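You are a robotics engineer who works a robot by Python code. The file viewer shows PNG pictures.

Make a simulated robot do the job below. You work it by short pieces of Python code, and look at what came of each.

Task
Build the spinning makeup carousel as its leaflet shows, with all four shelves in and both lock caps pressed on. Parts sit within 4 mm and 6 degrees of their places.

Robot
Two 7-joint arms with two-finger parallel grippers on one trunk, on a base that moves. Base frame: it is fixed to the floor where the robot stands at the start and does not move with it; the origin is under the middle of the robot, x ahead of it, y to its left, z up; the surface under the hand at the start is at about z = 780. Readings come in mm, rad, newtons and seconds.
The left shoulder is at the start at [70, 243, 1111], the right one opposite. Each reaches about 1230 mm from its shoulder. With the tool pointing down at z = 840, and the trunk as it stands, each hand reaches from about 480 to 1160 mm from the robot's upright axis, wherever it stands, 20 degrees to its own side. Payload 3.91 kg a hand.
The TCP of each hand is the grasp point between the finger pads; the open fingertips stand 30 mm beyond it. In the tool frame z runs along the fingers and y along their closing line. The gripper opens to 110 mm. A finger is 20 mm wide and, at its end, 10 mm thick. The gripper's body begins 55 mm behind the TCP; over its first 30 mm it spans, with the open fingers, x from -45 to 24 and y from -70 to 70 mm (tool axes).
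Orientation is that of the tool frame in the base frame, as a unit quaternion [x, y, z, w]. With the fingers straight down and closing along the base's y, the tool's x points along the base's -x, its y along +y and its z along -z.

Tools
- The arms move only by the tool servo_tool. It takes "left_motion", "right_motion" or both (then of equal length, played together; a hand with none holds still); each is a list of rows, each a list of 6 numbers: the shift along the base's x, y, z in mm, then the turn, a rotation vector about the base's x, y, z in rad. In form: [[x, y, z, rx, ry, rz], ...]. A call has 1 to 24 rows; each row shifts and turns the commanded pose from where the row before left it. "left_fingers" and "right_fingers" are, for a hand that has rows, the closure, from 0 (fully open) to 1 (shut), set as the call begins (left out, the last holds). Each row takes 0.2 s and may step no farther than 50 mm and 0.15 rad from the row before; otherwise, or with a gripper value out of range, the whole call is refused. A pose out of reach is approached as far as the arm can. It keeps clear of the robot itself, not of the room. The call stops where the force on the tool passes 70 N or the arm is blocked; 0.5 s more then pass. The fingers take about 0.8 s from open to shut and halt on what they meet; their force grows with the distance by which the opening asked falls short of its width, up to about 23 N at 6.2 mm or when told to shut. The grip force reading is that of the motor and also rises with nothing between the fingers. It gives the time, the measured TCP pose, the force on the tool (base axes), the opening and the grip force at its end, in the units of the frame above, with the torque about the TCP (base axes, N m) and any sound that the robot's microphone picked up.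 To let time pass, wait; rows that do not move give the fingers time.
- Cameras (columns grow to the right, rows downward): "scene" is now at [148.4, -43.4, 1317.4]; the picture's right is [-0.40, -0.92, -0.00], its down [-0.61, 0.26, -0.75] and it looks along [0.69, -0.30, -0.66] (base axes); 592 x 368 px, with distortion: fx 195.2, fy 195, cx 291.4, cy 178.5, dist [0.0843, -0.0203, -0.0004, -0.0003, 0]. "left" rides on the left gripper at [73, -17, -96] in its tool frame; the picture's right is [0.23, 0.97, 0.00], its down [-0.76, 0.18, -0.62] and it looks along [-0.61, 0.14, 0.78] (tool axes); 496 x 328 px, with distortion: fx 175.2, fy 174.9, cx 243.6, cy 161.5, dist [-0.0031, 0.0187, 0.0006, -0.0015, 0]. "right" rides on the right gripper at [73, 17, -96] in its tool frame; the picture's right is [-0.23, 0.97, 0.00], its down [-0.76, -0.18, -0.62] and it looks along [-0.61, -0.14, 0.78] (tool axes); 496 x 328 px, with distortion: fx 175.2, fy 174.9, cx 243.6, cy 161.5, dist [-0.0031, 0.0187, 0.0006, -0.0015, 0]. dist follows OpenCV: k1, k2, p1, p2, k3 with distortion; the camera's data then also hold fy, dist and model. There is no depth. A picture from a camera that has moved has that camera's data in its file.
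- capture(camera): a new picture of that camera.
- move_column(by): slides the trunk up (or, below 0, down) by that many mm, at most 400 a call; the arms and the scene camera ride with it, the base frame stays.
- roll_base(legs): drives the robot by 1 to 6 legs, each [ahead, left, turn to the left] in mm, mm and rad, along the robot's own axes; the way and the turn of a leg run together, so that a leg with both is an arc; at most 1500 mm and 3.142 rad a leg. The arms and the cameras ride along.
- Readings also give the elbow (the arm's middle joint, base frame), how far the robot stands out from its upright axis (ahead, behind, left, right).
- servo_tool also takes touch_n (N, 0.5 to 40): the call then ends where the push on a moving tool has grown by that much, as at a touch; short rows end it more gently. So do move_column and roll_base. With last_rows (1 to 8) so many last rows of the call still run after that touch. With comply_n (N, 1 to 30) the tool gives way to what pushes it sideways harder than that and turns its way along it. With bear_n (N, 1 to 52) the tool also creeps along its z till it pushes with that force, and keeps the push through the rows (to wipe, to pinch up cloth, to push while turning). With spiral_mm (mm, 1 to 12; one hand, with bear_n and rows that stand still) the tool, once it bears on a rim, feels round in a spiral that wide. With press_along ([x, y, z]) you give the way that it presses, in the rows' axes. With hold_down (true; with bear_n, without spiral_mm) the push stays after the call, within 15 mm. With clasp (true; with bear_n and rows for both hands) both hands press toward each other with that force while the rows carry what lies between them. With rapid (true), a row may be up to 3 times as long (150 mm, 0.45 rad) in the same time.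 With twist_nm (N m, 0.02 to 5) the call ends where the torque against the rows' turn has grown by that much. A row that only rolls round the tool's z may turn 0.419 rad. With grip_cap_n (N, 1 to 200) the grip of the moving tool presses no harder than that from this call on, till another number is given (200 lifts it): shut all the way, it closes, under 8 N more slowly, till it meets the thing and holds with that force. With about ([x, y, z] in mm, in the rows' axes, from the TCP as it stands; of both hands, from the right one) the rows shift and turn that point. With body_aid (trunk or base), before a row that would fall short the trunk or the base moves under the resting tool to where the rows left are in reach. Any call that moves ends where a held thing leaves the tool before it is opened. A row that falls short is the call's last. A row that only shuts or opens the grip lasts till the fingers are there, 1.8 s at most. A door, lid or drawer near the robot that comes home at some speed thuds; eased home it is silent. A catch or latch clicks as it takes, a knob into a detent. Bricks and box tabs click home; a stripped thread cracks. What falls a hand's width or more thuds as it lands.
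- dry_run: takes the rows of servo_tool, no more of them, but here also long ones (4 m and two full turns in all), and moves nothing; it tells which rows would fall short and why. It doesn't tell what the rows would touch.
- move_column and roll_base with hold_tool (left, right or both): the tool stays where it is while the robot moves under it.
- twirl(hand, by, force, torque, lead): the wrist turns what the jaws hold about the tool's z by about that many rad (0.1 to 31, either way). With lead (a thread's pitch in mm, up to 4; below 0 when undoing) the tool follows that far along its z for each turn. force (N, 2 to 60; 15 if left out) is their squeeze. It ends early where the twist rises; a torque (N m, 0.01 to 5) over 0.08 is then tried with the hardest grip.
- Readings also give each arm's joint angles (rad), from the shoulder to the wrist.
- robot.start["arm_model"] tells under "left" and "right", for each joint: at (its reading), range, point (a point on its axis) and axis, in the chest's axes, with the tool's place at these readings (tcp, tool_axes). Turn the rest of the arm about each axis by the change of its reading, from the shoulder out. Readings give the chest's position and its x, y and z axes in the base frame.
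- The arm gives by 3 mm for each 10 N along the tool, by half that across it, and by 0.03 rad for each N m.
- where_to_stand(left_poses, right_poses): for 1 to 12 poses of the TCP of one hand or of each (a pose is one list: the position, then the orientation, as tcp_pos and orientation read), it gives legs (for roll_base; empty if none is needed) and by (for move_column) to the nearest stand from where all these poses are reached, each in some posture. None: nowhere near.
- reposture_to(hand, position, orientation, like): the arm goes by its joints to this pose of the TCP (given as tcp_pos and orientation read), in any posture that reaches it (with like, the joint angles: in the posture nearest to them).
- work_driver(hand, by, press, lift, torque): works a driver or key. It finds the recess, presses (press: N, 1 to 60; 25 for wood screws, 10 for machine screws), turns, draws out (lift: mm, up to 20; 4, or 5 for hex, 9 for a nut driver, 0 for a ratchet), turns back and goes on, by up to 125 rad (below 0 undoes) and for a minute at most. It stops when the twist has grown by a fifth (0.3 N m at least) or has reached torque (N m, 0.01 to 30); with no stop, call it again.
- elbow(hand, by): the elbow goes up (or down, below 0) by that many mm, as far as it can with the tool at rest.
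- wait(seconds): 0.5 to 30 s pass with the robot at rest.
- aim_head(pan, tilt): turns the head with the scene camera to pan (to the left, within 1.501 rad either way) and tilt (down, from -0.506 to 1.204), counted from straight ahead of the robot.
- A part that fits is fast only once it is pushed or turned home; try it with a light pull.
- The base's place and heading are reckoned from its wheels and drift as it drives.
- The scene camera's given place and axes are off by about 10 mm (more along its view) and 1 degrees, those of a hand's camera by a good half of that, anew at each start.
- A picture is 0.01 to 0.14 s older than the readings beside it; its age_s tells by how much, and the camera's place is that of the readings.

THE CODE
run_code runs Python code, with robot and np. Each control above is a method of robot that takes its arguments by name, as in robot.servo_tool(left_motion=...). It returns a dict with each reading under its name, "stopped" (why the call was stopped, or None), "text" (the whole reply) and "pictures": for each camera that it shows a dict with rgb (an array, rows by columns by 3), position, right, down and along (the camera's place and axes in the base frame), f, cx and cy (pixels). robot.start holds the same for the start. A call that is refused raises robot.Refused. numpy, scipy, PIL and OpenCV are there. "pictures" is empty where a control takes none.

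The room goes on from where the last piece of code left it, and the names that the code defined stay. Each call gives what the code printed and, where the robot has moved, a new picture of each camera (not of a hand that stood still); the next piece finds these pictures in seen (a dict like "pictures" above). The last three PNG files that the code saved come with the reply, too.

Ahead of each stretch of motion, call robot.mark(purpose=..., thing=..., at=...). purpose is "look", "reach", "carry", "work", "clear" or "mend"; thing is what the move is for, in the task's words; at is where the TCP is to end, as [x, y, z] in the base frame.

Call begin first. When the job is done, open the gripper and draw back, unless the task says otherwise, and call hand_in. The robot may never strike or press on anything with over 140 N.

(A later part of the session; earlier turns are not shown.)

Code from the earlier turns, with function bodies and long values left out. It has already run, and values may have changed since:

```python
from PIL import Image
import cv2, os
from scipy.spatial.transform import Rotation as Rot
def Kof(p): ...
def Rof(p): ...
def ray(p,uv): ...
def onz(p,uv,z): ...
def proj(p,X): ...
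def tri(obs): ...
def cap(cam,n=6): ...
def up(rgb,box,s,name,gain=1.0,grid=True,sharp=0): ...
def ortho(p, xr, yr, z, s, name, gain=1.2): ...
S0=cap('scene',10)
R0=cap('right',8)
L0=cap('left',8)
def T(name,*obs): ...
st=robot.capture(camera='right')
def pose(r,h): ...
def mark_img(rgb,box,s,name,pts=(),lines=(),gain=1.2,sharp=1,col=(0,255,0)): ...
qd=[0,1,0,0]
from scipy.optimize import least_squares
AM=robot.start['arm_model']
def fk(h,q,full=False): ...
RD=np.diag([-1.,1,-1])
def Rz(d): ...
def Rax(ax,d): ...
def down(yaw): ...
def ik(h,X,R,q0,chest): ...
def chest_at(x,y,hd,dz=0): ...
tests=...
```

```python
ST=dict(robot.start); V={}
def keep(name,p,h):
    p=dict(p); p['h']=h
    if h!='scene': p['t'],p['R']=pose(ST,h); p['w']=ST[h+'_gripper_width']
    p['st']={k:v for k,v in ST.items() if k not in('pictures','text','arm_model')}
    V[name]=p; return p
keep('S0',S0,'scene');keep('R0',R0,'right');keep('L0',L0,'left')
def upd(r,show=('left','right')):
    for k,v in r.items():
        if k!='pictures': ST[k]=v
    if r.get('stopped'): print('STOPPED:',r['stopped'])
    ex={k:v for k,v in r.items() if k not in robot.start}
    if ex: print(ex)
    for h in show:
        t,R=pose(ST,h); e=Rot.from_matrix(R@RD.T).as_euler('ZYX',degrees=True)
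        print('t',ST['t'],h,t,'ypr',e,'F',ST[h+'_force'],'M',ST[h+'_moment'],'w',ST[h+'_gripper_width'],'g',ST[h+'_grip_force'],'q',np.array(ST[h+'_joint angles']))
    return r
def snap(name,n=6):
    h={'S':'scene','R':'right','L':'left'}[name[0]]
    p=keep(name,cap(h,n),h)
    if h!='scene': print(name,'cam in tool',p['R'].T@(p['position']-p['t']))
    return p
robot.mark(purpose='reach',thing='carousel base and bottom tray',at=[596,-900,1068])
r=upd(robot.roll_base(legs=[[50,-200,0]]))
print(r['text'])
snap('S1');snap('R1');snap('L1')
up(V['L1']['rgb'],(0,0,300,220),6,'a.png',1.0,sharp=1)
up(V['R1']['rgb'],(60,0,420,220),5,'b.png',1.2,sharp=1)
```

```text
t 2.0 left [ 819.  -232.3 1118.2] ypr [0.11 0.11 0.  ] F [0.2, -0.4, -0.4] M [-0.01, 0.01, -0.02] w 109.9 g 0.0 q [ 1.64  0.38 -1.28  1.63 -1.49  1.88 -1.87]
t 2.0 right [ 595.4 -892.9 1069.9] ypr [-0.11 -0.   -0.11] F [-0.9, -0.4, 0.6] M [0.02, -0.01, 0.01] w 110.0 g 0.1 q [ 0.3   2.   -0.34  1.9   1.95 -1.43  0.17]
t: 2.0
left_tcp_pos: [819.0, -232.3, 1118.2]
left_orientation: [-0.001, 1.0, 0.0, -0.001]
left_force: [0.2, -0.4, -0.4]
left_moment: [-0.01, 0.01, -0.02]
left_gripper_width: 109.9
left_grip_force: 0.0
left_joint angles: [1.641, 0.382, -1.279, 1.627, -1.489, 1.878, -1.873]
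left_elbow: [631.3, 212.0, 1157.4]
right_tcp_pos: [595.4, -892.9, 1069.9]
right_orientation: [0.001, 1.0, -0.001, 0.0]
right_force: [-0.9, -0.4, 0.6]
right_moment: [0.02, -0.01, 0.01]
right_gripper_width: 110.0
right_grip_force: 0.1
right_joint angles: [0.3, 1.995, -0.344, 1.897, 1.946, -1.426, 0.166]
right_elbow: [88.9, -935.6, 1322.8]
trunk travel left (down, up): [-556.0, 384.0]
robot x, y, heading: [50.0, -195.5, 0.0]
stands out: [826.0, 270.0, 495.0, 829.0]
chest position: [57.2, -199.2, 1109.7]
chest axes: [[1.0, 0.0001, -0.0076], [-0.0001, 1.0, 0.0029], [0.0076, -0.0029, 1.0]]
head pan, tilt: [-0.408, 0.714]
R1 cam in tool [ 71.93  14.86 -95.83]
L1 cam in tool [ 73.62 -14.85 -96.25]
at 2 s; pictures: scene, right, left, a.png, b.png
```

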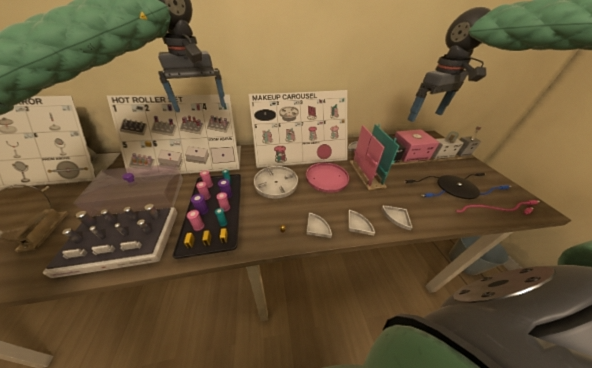

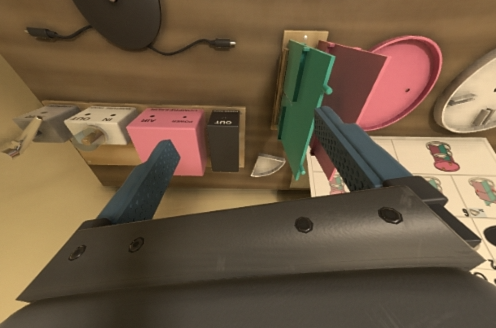

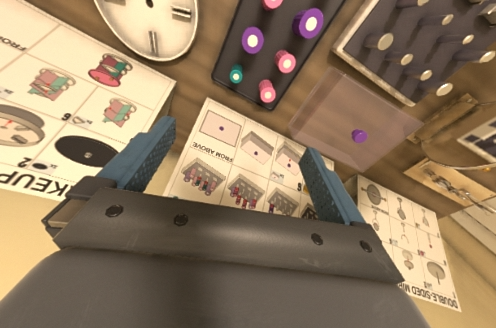

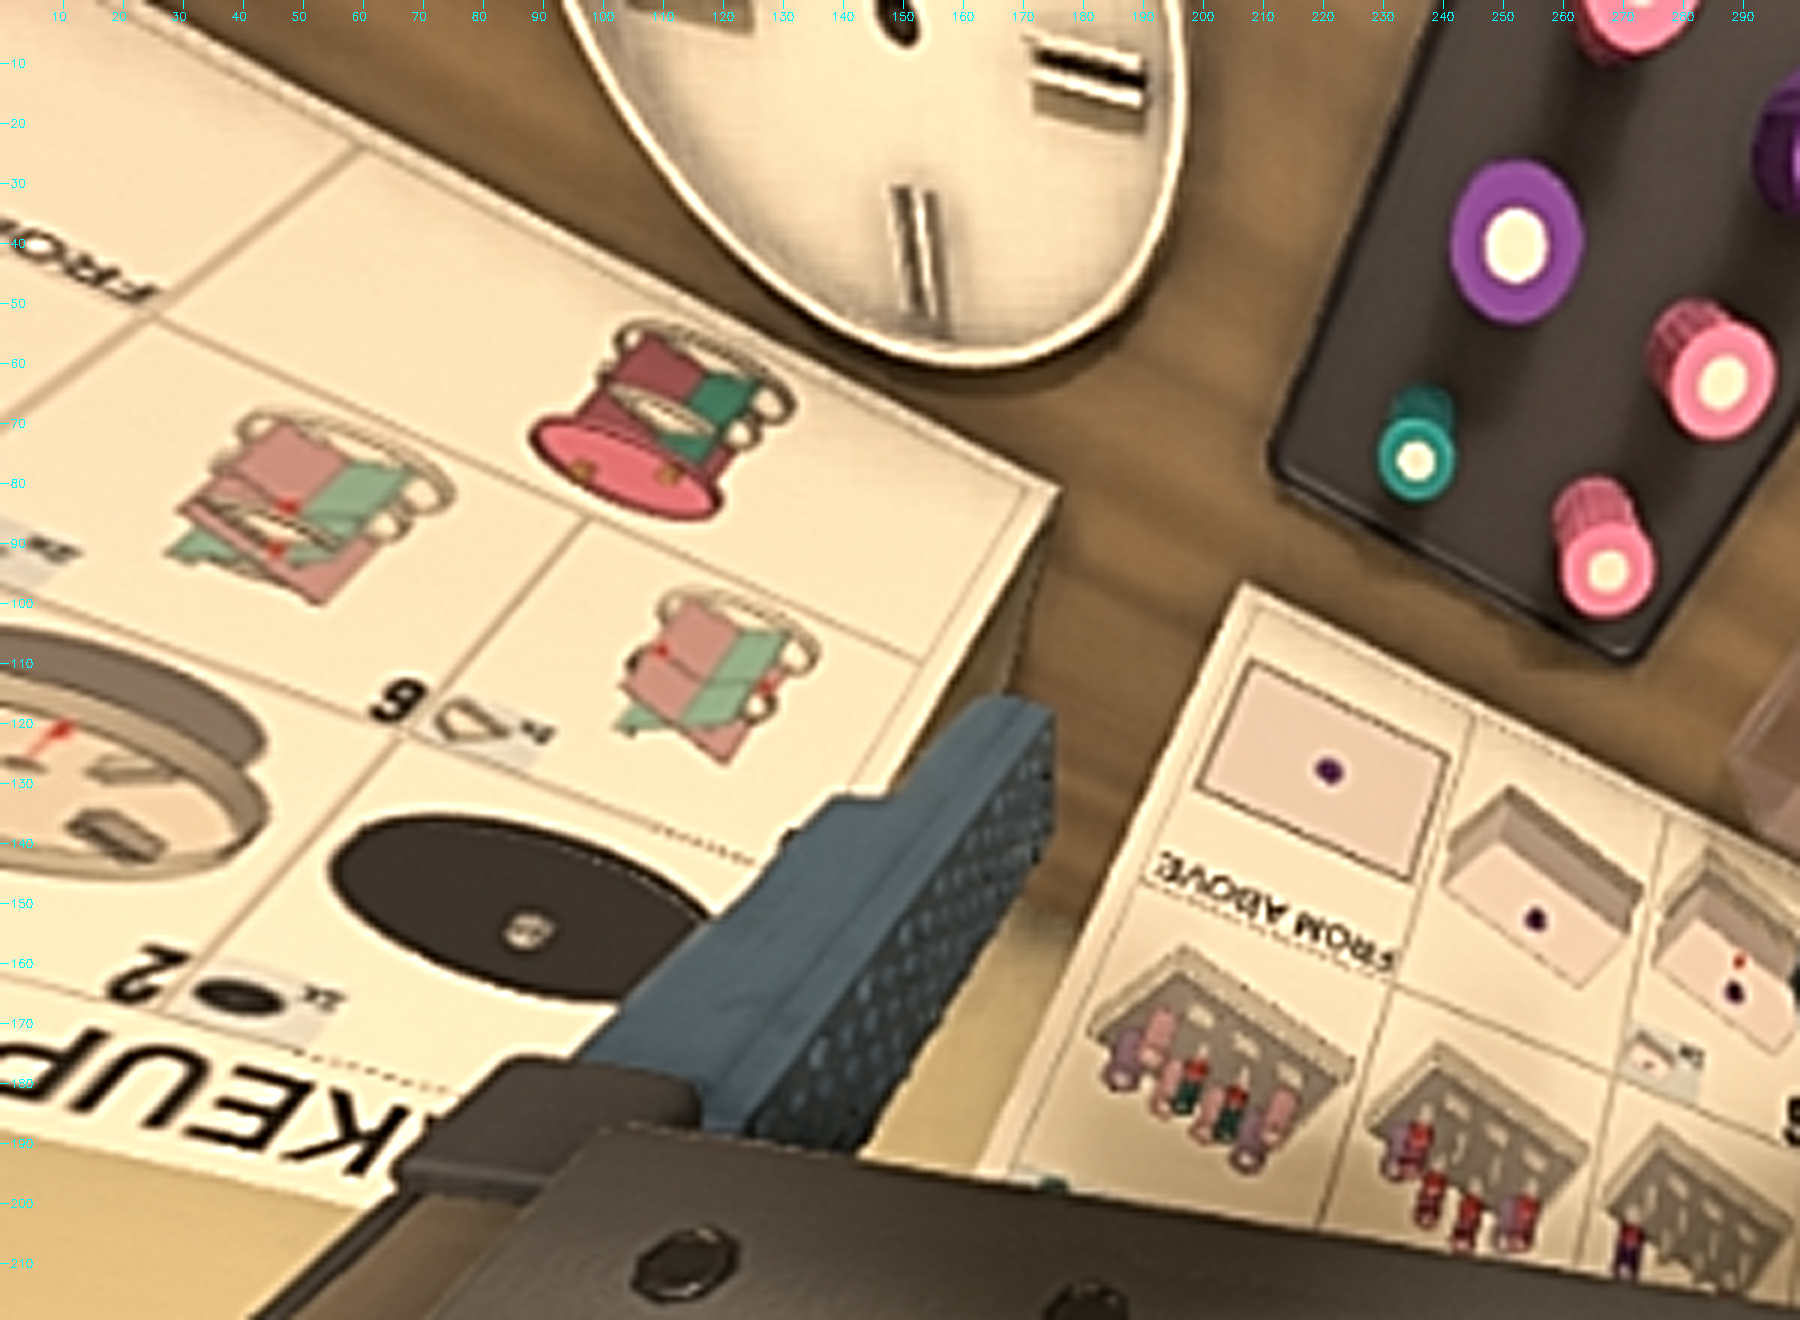

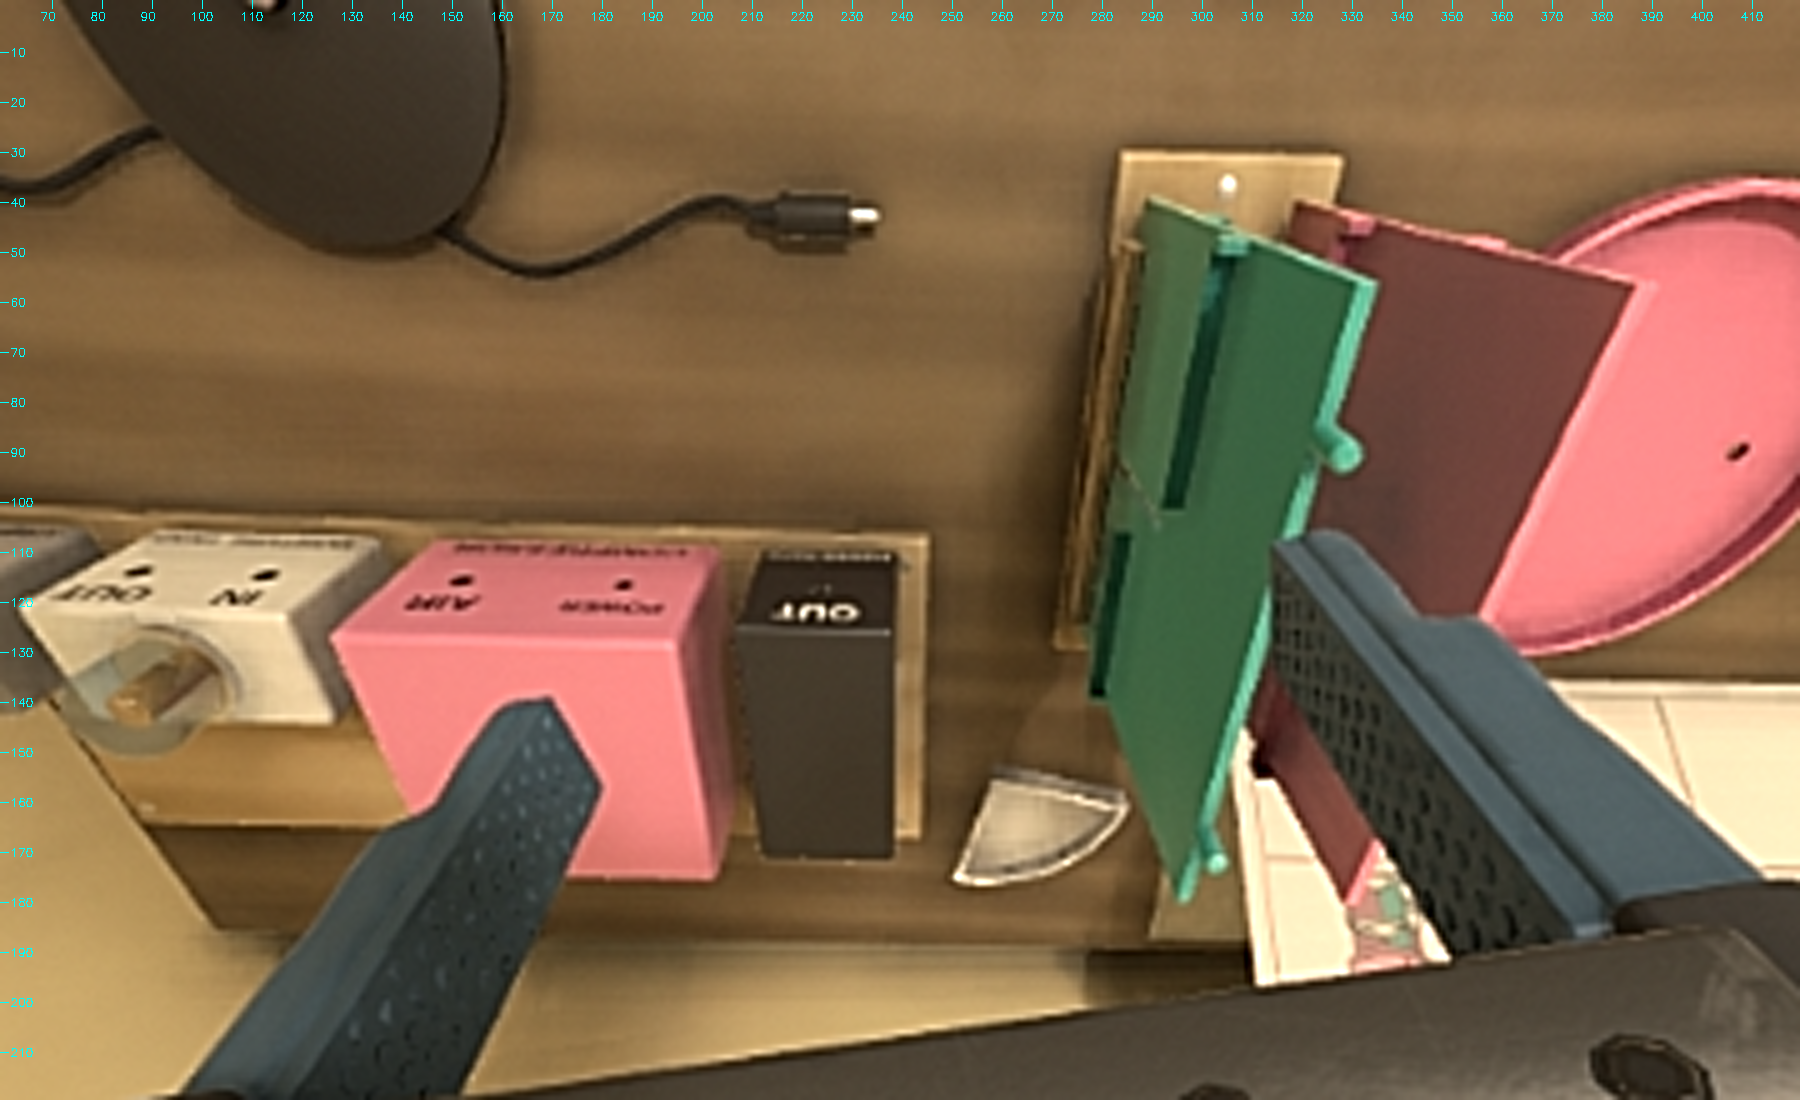

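```python
for n in['S','R','L']: print(n,V[n+'1']['position']-V[n+'0']['position'], seen[{'S':'scene','R':'right','L':'left'}[n]]['position']-V[n+'1']['position'])
def plane_img(p,o,u,v,ur,vr,s,name,gain=1.0):
    us=np.arange(ur[0],ur[1],1/s); vs=np.arange(vr[1],vr[0],-1/s)
    UU,VV=np.meshgrid(us,vs)
    X=np.array(o)+UU.reshape(-1,1)*np.array(u)+VV.reshape(-1,1)*np.array(v)
    uv=proj(p,X).astype(np.float32)
    a=cv2.remap(p['rgb'].astype(np.float32),uv[:,0].reshape(UU.shape),uv[:,1].reshape(UU.shape),cv2.INTER_CUBIC)
    a=a+1.0*(a-cv2.GaussianBlur(a,(0,0),s*1.3))
    a=np.clip(a*gain,0,255).astype(np.uint8).copy()
    st=10 if s>=4 else 50
    for x in range((int(ur[0])//st+1)*st,int(ur[1]),st):
        X_=int((x-ur[0])*s); cv2.line(a,(X_,0),(X_,8),(0,255,255),1); cv2.putText(a,str(x),(X_-12,20),0,.38,(0,255,255),1)
    for y in range((int(vr[0])//st+1)*st,int(vr[1]),st):
        Y=int((vr[1]-y)*s); cv2.line(a,(0,Y),(8,Y),(0,255,255),1); cv2.putText(a,str(y),(10,Y+4),0,.38,(0,255,255),1)
    Image.fromarray(a).save(name); return a
u=Rz(-14)@np.array([0,-1,0]); v=Rz(-14)@np.array([np.sin(.45),0,np.cos(.45)])
plane_img(V['L1'],(877,-367,785),u,v,(-10,220),(-10,290),5,'a.png')
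plane_img(V['R1'],(877,-367,785),u,v,(-10,420),(-10,290),4,'b.png')
up(V['S1']['rgb'],(400,0,500,130),9,'c.png',1.8,sharp=1.5)
```

```text
S [  48.8 -193.9    0.2] [0. 0. 0.]
R [  47.7 -192.9    2.4] [0. 0. 0.]
L [  49.3 -192.3    1.8] [0. 0. 0.]
at 2 s; pictures: a.png, b.png, c.png
```

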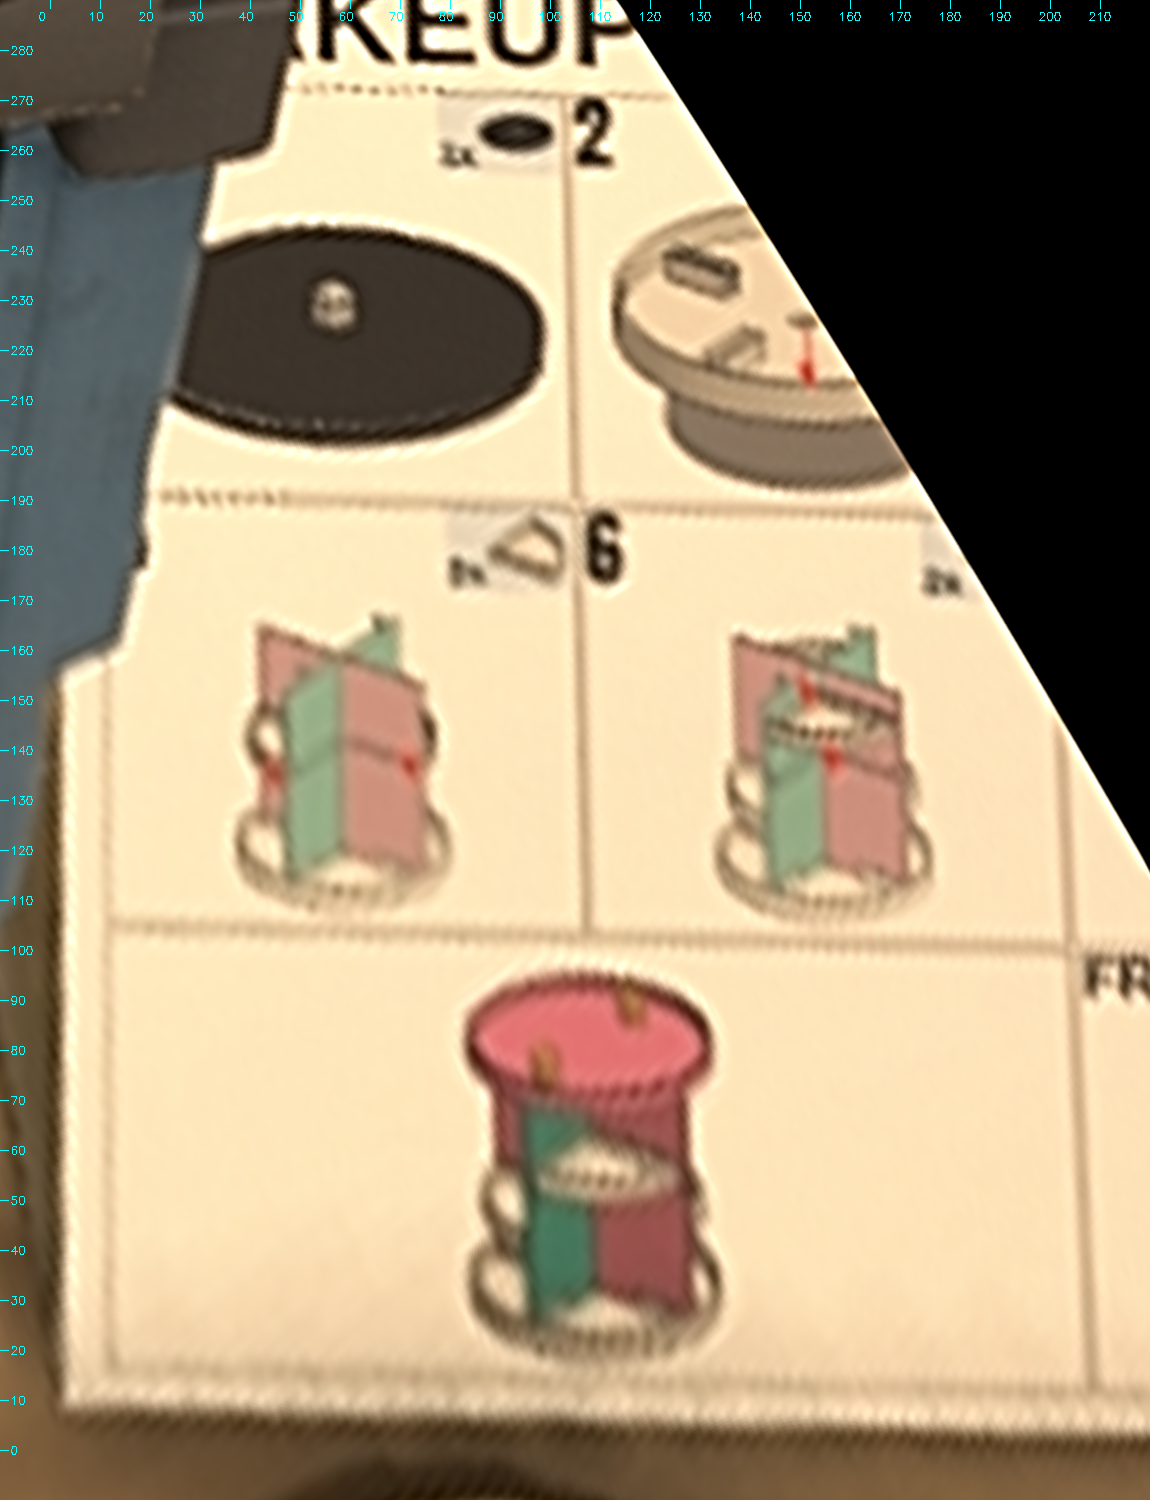

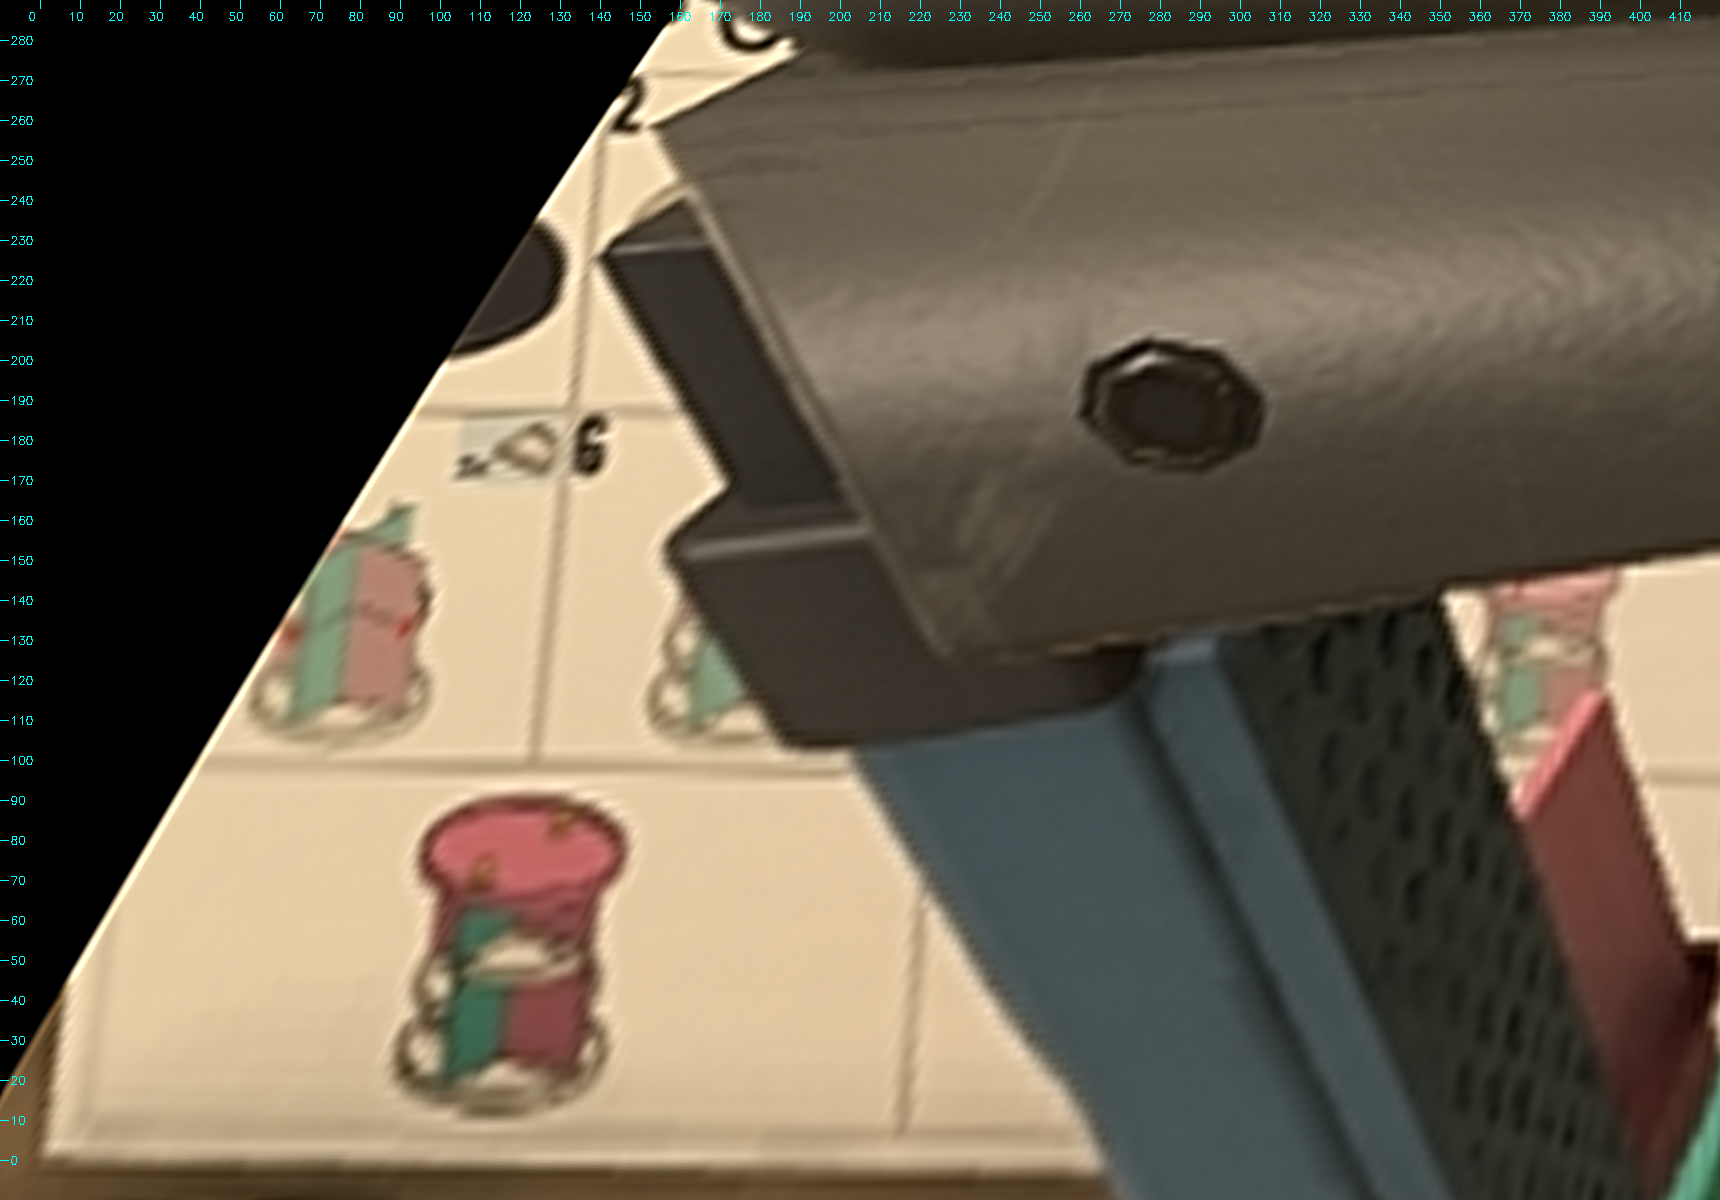

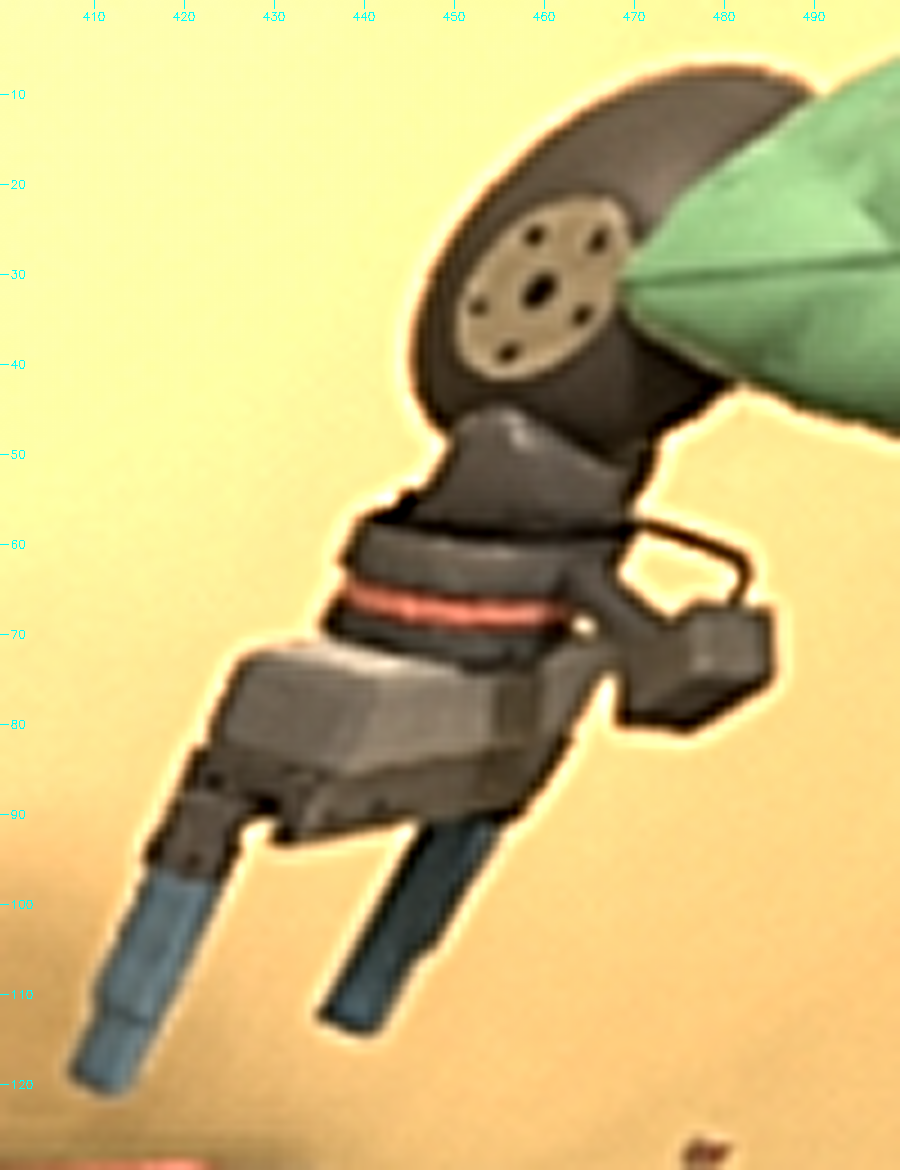

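```python
CMD={h:pose(ST,h) for h in('left','right')}
def curve(h,wps,blend=40,start=None):
    p0,R0_=start or CMD[h]
    pts=[np.r_[p0,0]]; Rs=[R0_]; ang=0
    for w in wps:
        p,R=w; R=Rs[-1] if R is None else R
        ang+=np.linalg.norm(Rot.from_matrix(R@Rs[-1].T).as_rotvec()); Rs.append(R); pts.append(np.r_[np.array(p,float),ang*330])
    pts=np.array(pts); D=[pts[0]]
    for i in range(1,len(pts)-1):
        a,b,c=pts[i-1],pts[i],pts[i+1]; la,lc=np.linalg.norm(a-b),np.linalg.norm(c-b)
        A=b+(a-b)*min(blend/la,.5); C=b+(c-b)*min(blend/lc,.5)
        for s in np.linspace(0,1,12): D.append((1-s)**2*A+2*s*(1-s)*b+s*s*C)
    D.append(pts[-1]); D=np.array(D); d=np.diff(D,axis=0)
    L=np.r_[0,np.cumsum(np.maximum(np.linalg.norm(d[:,:3],axis=1),np.abs(d[:,3]))+1e-9)]
    def at(s):
        x=np.array([np.interp(s*L[-1],L,D[:,k]) for k in range(4)])
        i=min(max(np.searchsorted(pts[:,3],x[3]-1e-9),1),len(pts)-1); den=pts[i,3]-pts[i-1,3]
        f=(x[3]-pts[i-1,3])/den if den>1e-9 else 1
        return x[:3],Rot.from_rotvec(Rot.from_matrix(Rs[i]@Rs[i-1].T).as_rotvec()*f).as_matrix()@Rs[i-1]
    return at,L[-1]
def prof(n,ease=True):
    w=np.ones(n)
    if ease and n>=3: w[0]=.5; w[-1]=.35
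    if ease and n>=6: w[1]=.85; w[-2]=.7
    return np.r_[0,np.cumsum(w)/w.sum()]
def mkrows(paths,step=42,blend=40,ease=True,nmin=1):
    cs={h:curve(h,w,blend) for h,w in paths.items()}; Lm=max(c[1] for c in cs.values()); n=nmin
    while np.diff(prof(n,ease)).max()*Lm>step: n+=1
    out={}
    for h,(at,L) in cs.items():
        P_=[at(s) for s in prof(n,ease)]
        out[h]=[[float(x) for x in np.r_[b[0]-a[0],Rot.from_matrix(b[1]@a[1].T).as_rotvec()]] for a,b in zip(P_[:-1],P_[1:])]
    return out
def resid(h):
    t,R=pose(ST,h); return t-CMD[h][0],np.degrees(Rot.from_matrix(R@CMD[h][1].T).as_rotvec())
def servo(rows,w=None,**kw):
    a={h+'_motion':r for h,r in rows.items()}
    for h,x in (w or {}).items(): a[h+'_fingers']=float(np.clip(1-x/110,0,1))
    r=robot.servo_tool(**a,**kw); upd(r,tuple(rows))
    for h,rr in rows.items():
        p,R=CMD[h]
        for x in rr: p=p+np.array(x[:3]); R=Rot.from_rotvec(x[3:]).as_matrix()@R
        CMD[h]=(p,R); print('   resid',h,*resid(h))
        if r['stopped'] or 'bear_n' in kw or 'comply_n' in kw: CMD[h]=pose(ST,h)
    return r
def go(left=None,right=None,wl=None,wr=None,step=42,blend=40,ease=True,nmin=1,still=0,**kw):
    paths={h:x for h,x in(('left',left),('right',right)) if x is not None}
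    rows=mkrows(paths,step,blend,ease,nmin)
    for h in rows: rows[h]+= [[0.]*6]*still
    w={h:x for h,x in(('left',wl),('right',wr)) if x is not None}
    n=len(next(iter(rows.values())))
    for i in range(0,n,24):
        r=servo({h:x[i:i+24] for h,x in rows.items()},w if i==0 else None,**kw)
        if r['stopped']: break
    return r
def dry(left=None,right=None,step=42,blend=40):
    paths={h:x for h,x in(('left',left),('right',right)) if x is not None}
    while True:
        rows=mkrows(paths,step,blend)
        if len(next(iter(rows.values())))<=24: break
        step*=1.2
    print(robot.dry_run(**{h+'_motion':r for h,r in rows.items()})['text'])
dry(left=[((735,-325,975),down(20)),((702,-348,870),down(35)),((702,-348,815),None)],right=[((470,-1040,965),down(-13)),((455,-1068,870),down(-20)),((455,-1068,815),None)])
robot.mark(purpose='reach',thing='carousel base (right hand) and bottom tray (left hand)',at=[455,-1068,818])
r=go(left=[((735,-325,975),down(20))],right=[((470,-1040,965),down(-13))],wl=26,wr=36)
snap('R2');snap('L2');snap('S2')
up(V['L2']['rgb'],(60,0,360,220),6,'a.png',1.0,sharp=1)
up(V['R2']['rgb'],(60,0,496,220),4,'b.png',1.4,sharp=1)
```

```text
every row is in reach
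{"left joints allow a turn about the tool's z of": [1.571, -4.363], "right joints allow a turn about the tool's z of": [3.491, -3.142]}
t 4.6 left [ 731.5 -323.6  974.9] ypr [19.7   0.19  0.27] F [0.1, 0.2, -0.2] M [-0.01, -0.01, -0.01] w 26.0 g 0.1 q [ 1.61  0.3  -1.5   1.78 -1.52  1.64 -1.31]
t 4.6 right [  471.8 -1040.9   965. ] ypr [-12.97   0.15   0.33] F [-0.5, -0.4, 0.4] M [0.0, 0.04, 0.01] w 36.0 g 0.0 q [ 0.52  2.12 -0.91  1.83  1.97 -1.17  0.04]
   resid left [-3.5  1.4 -0.1] [ 0.19  0.27 -0.3 ]
   resid right [ 1.8 -0.9  0. ] [0.35 0.07 0.03]
R2 cam in tool [ 71.83  18.13 -95.91]
L2 cam in tool [ 71.69 -17.33 -97.95]
at 5 s; pictures: scene, right, left, a.png, b.png
```

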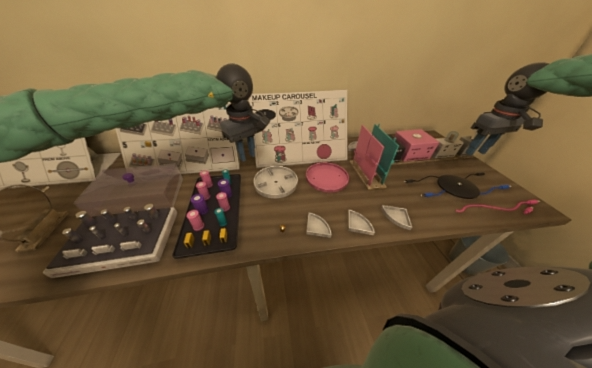

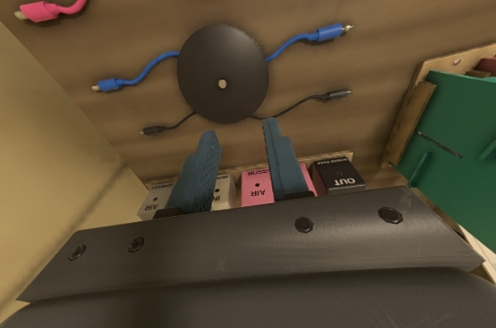

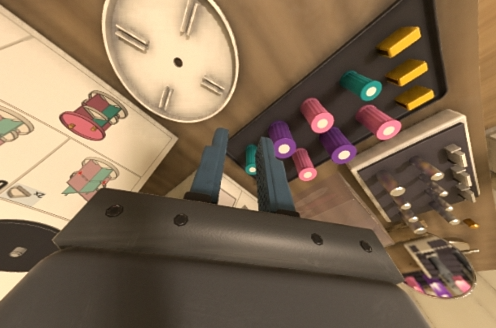

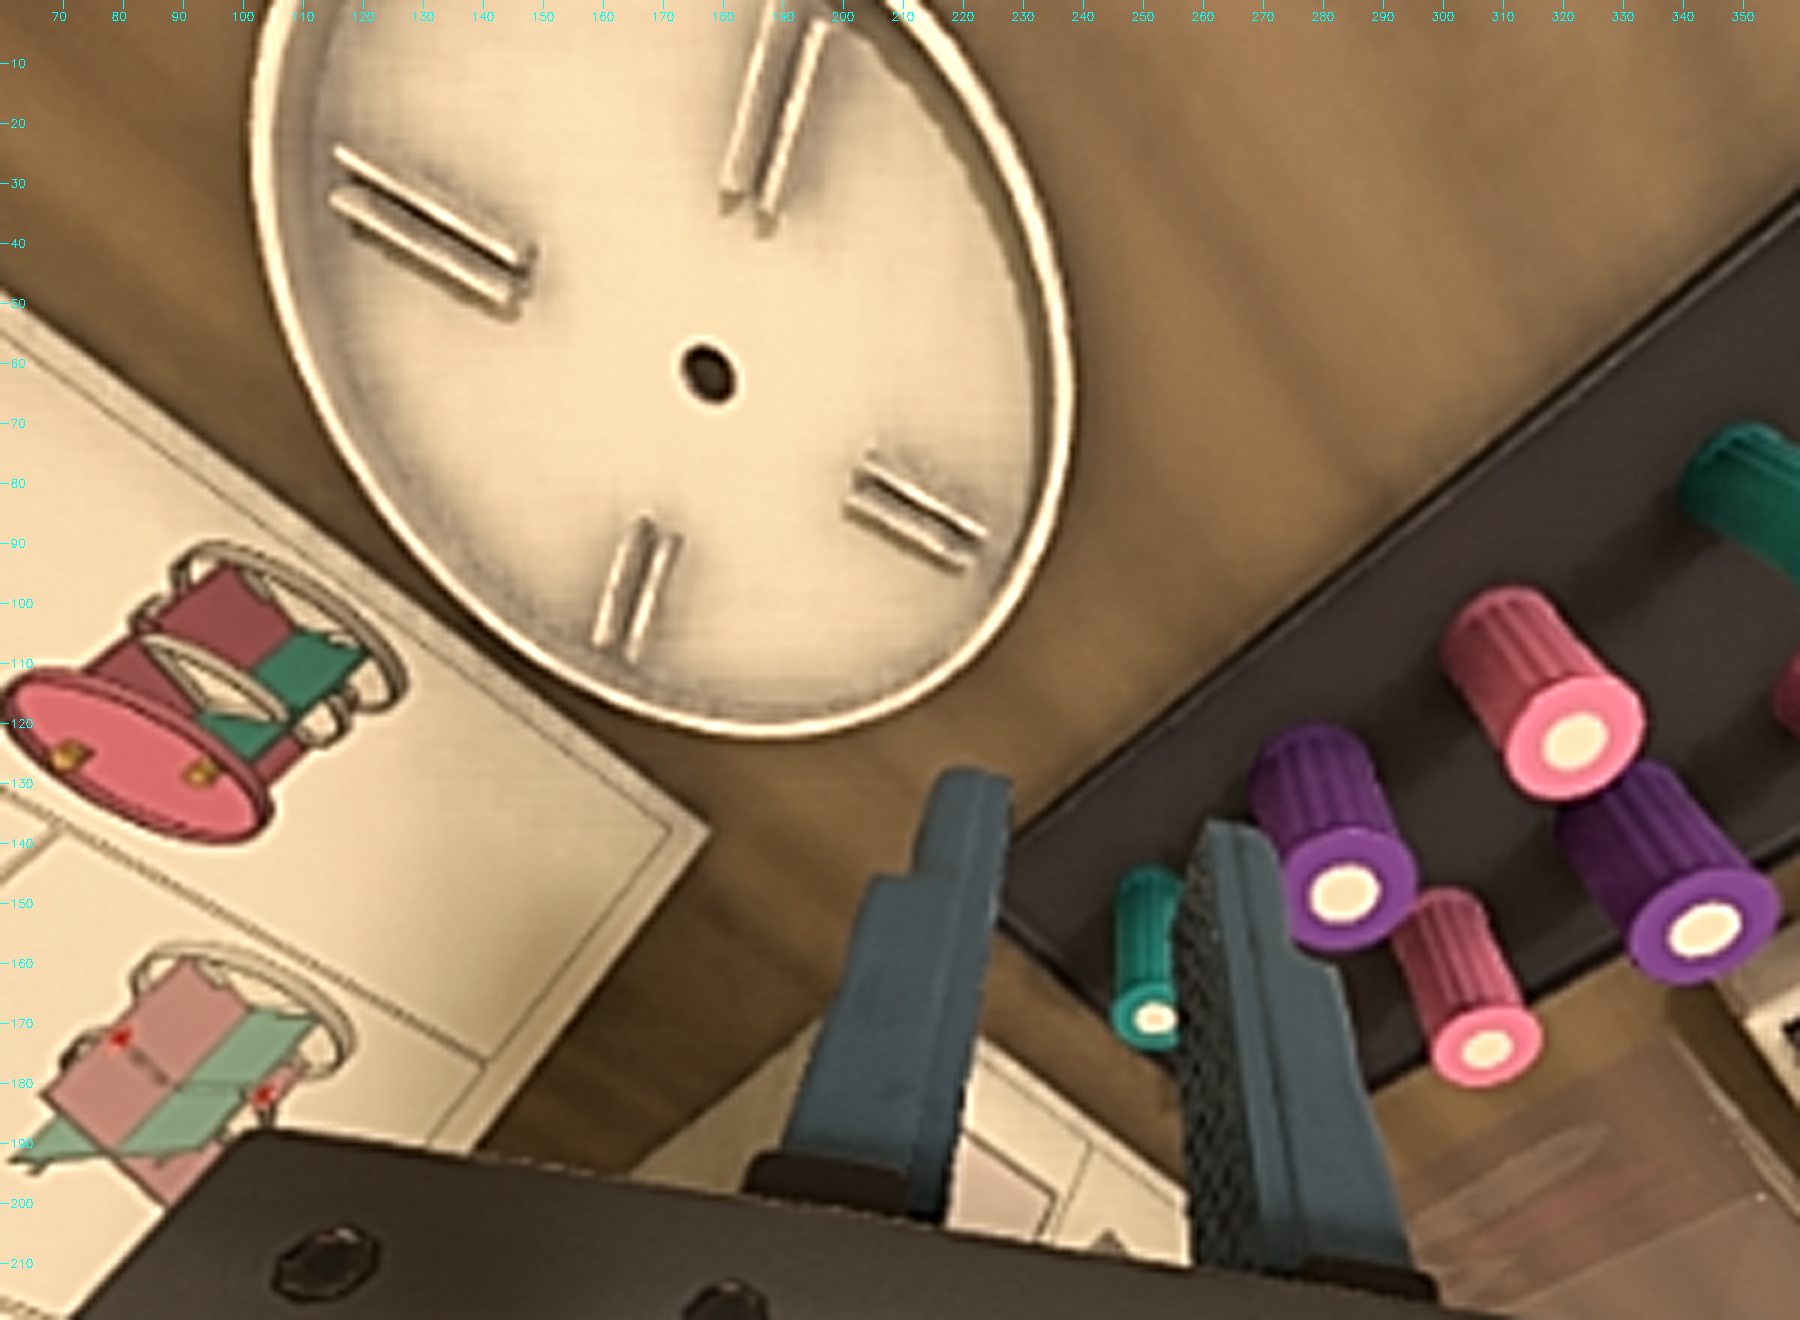

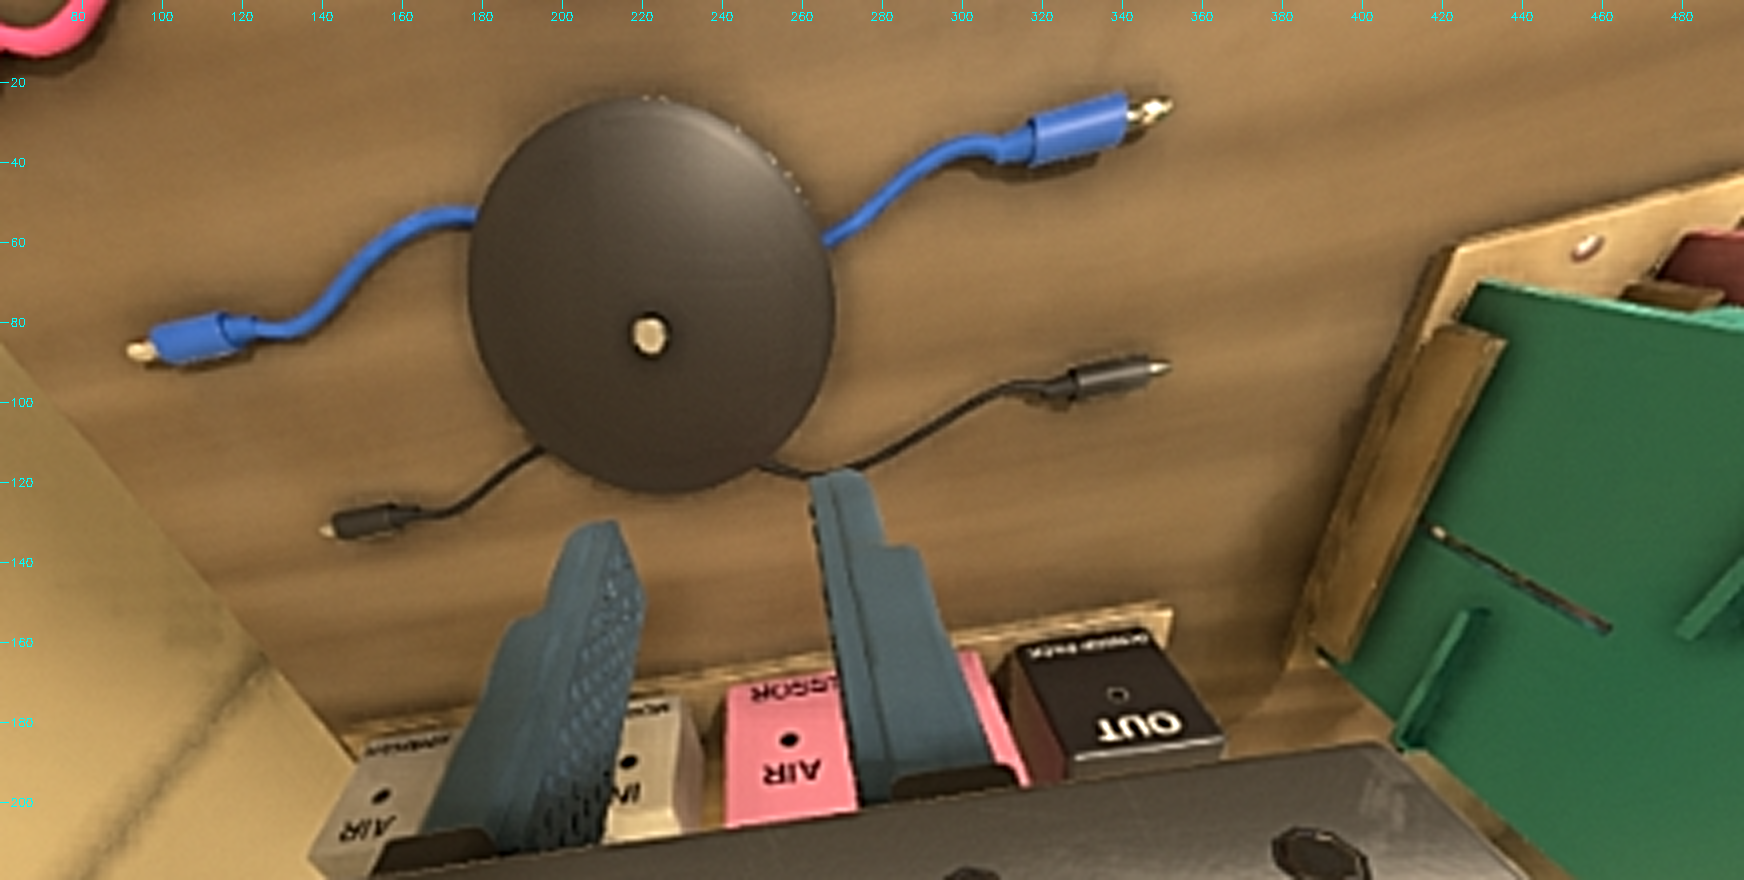

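```python
def multi(items,name):
    ims=[up(V[n]['rgb'] if isinstance(n,str) else n,b,s,'/tmp/x.bmp',g,True,1) for n,b,s,g in items]
    H=max(i.shape[0] for i in ims)
    Image.fromarray(np.hstack([np.pad(i,((0,H-i.shape[0]),(0,6),(0,0))) for i in ims])).save(name)
multi([('R1',(155,128,190,180),14,1.6),('R0',(305,98,340,150),14,1.6),('R2',(195,120,230,172),14,1.6),('R2',(255,108,285,160),14,1.6)],'a.png')
multi([('L1',(152,108,187,160),14,1.6),('L1',(290,138,325,190),14,1.6),('L2',(205,118,235,170),14,1.6),('L2',(248,128,283,180),14,1.6)],'b.png')
```

```text
at 5 s; pictures: a.png, b.png
```

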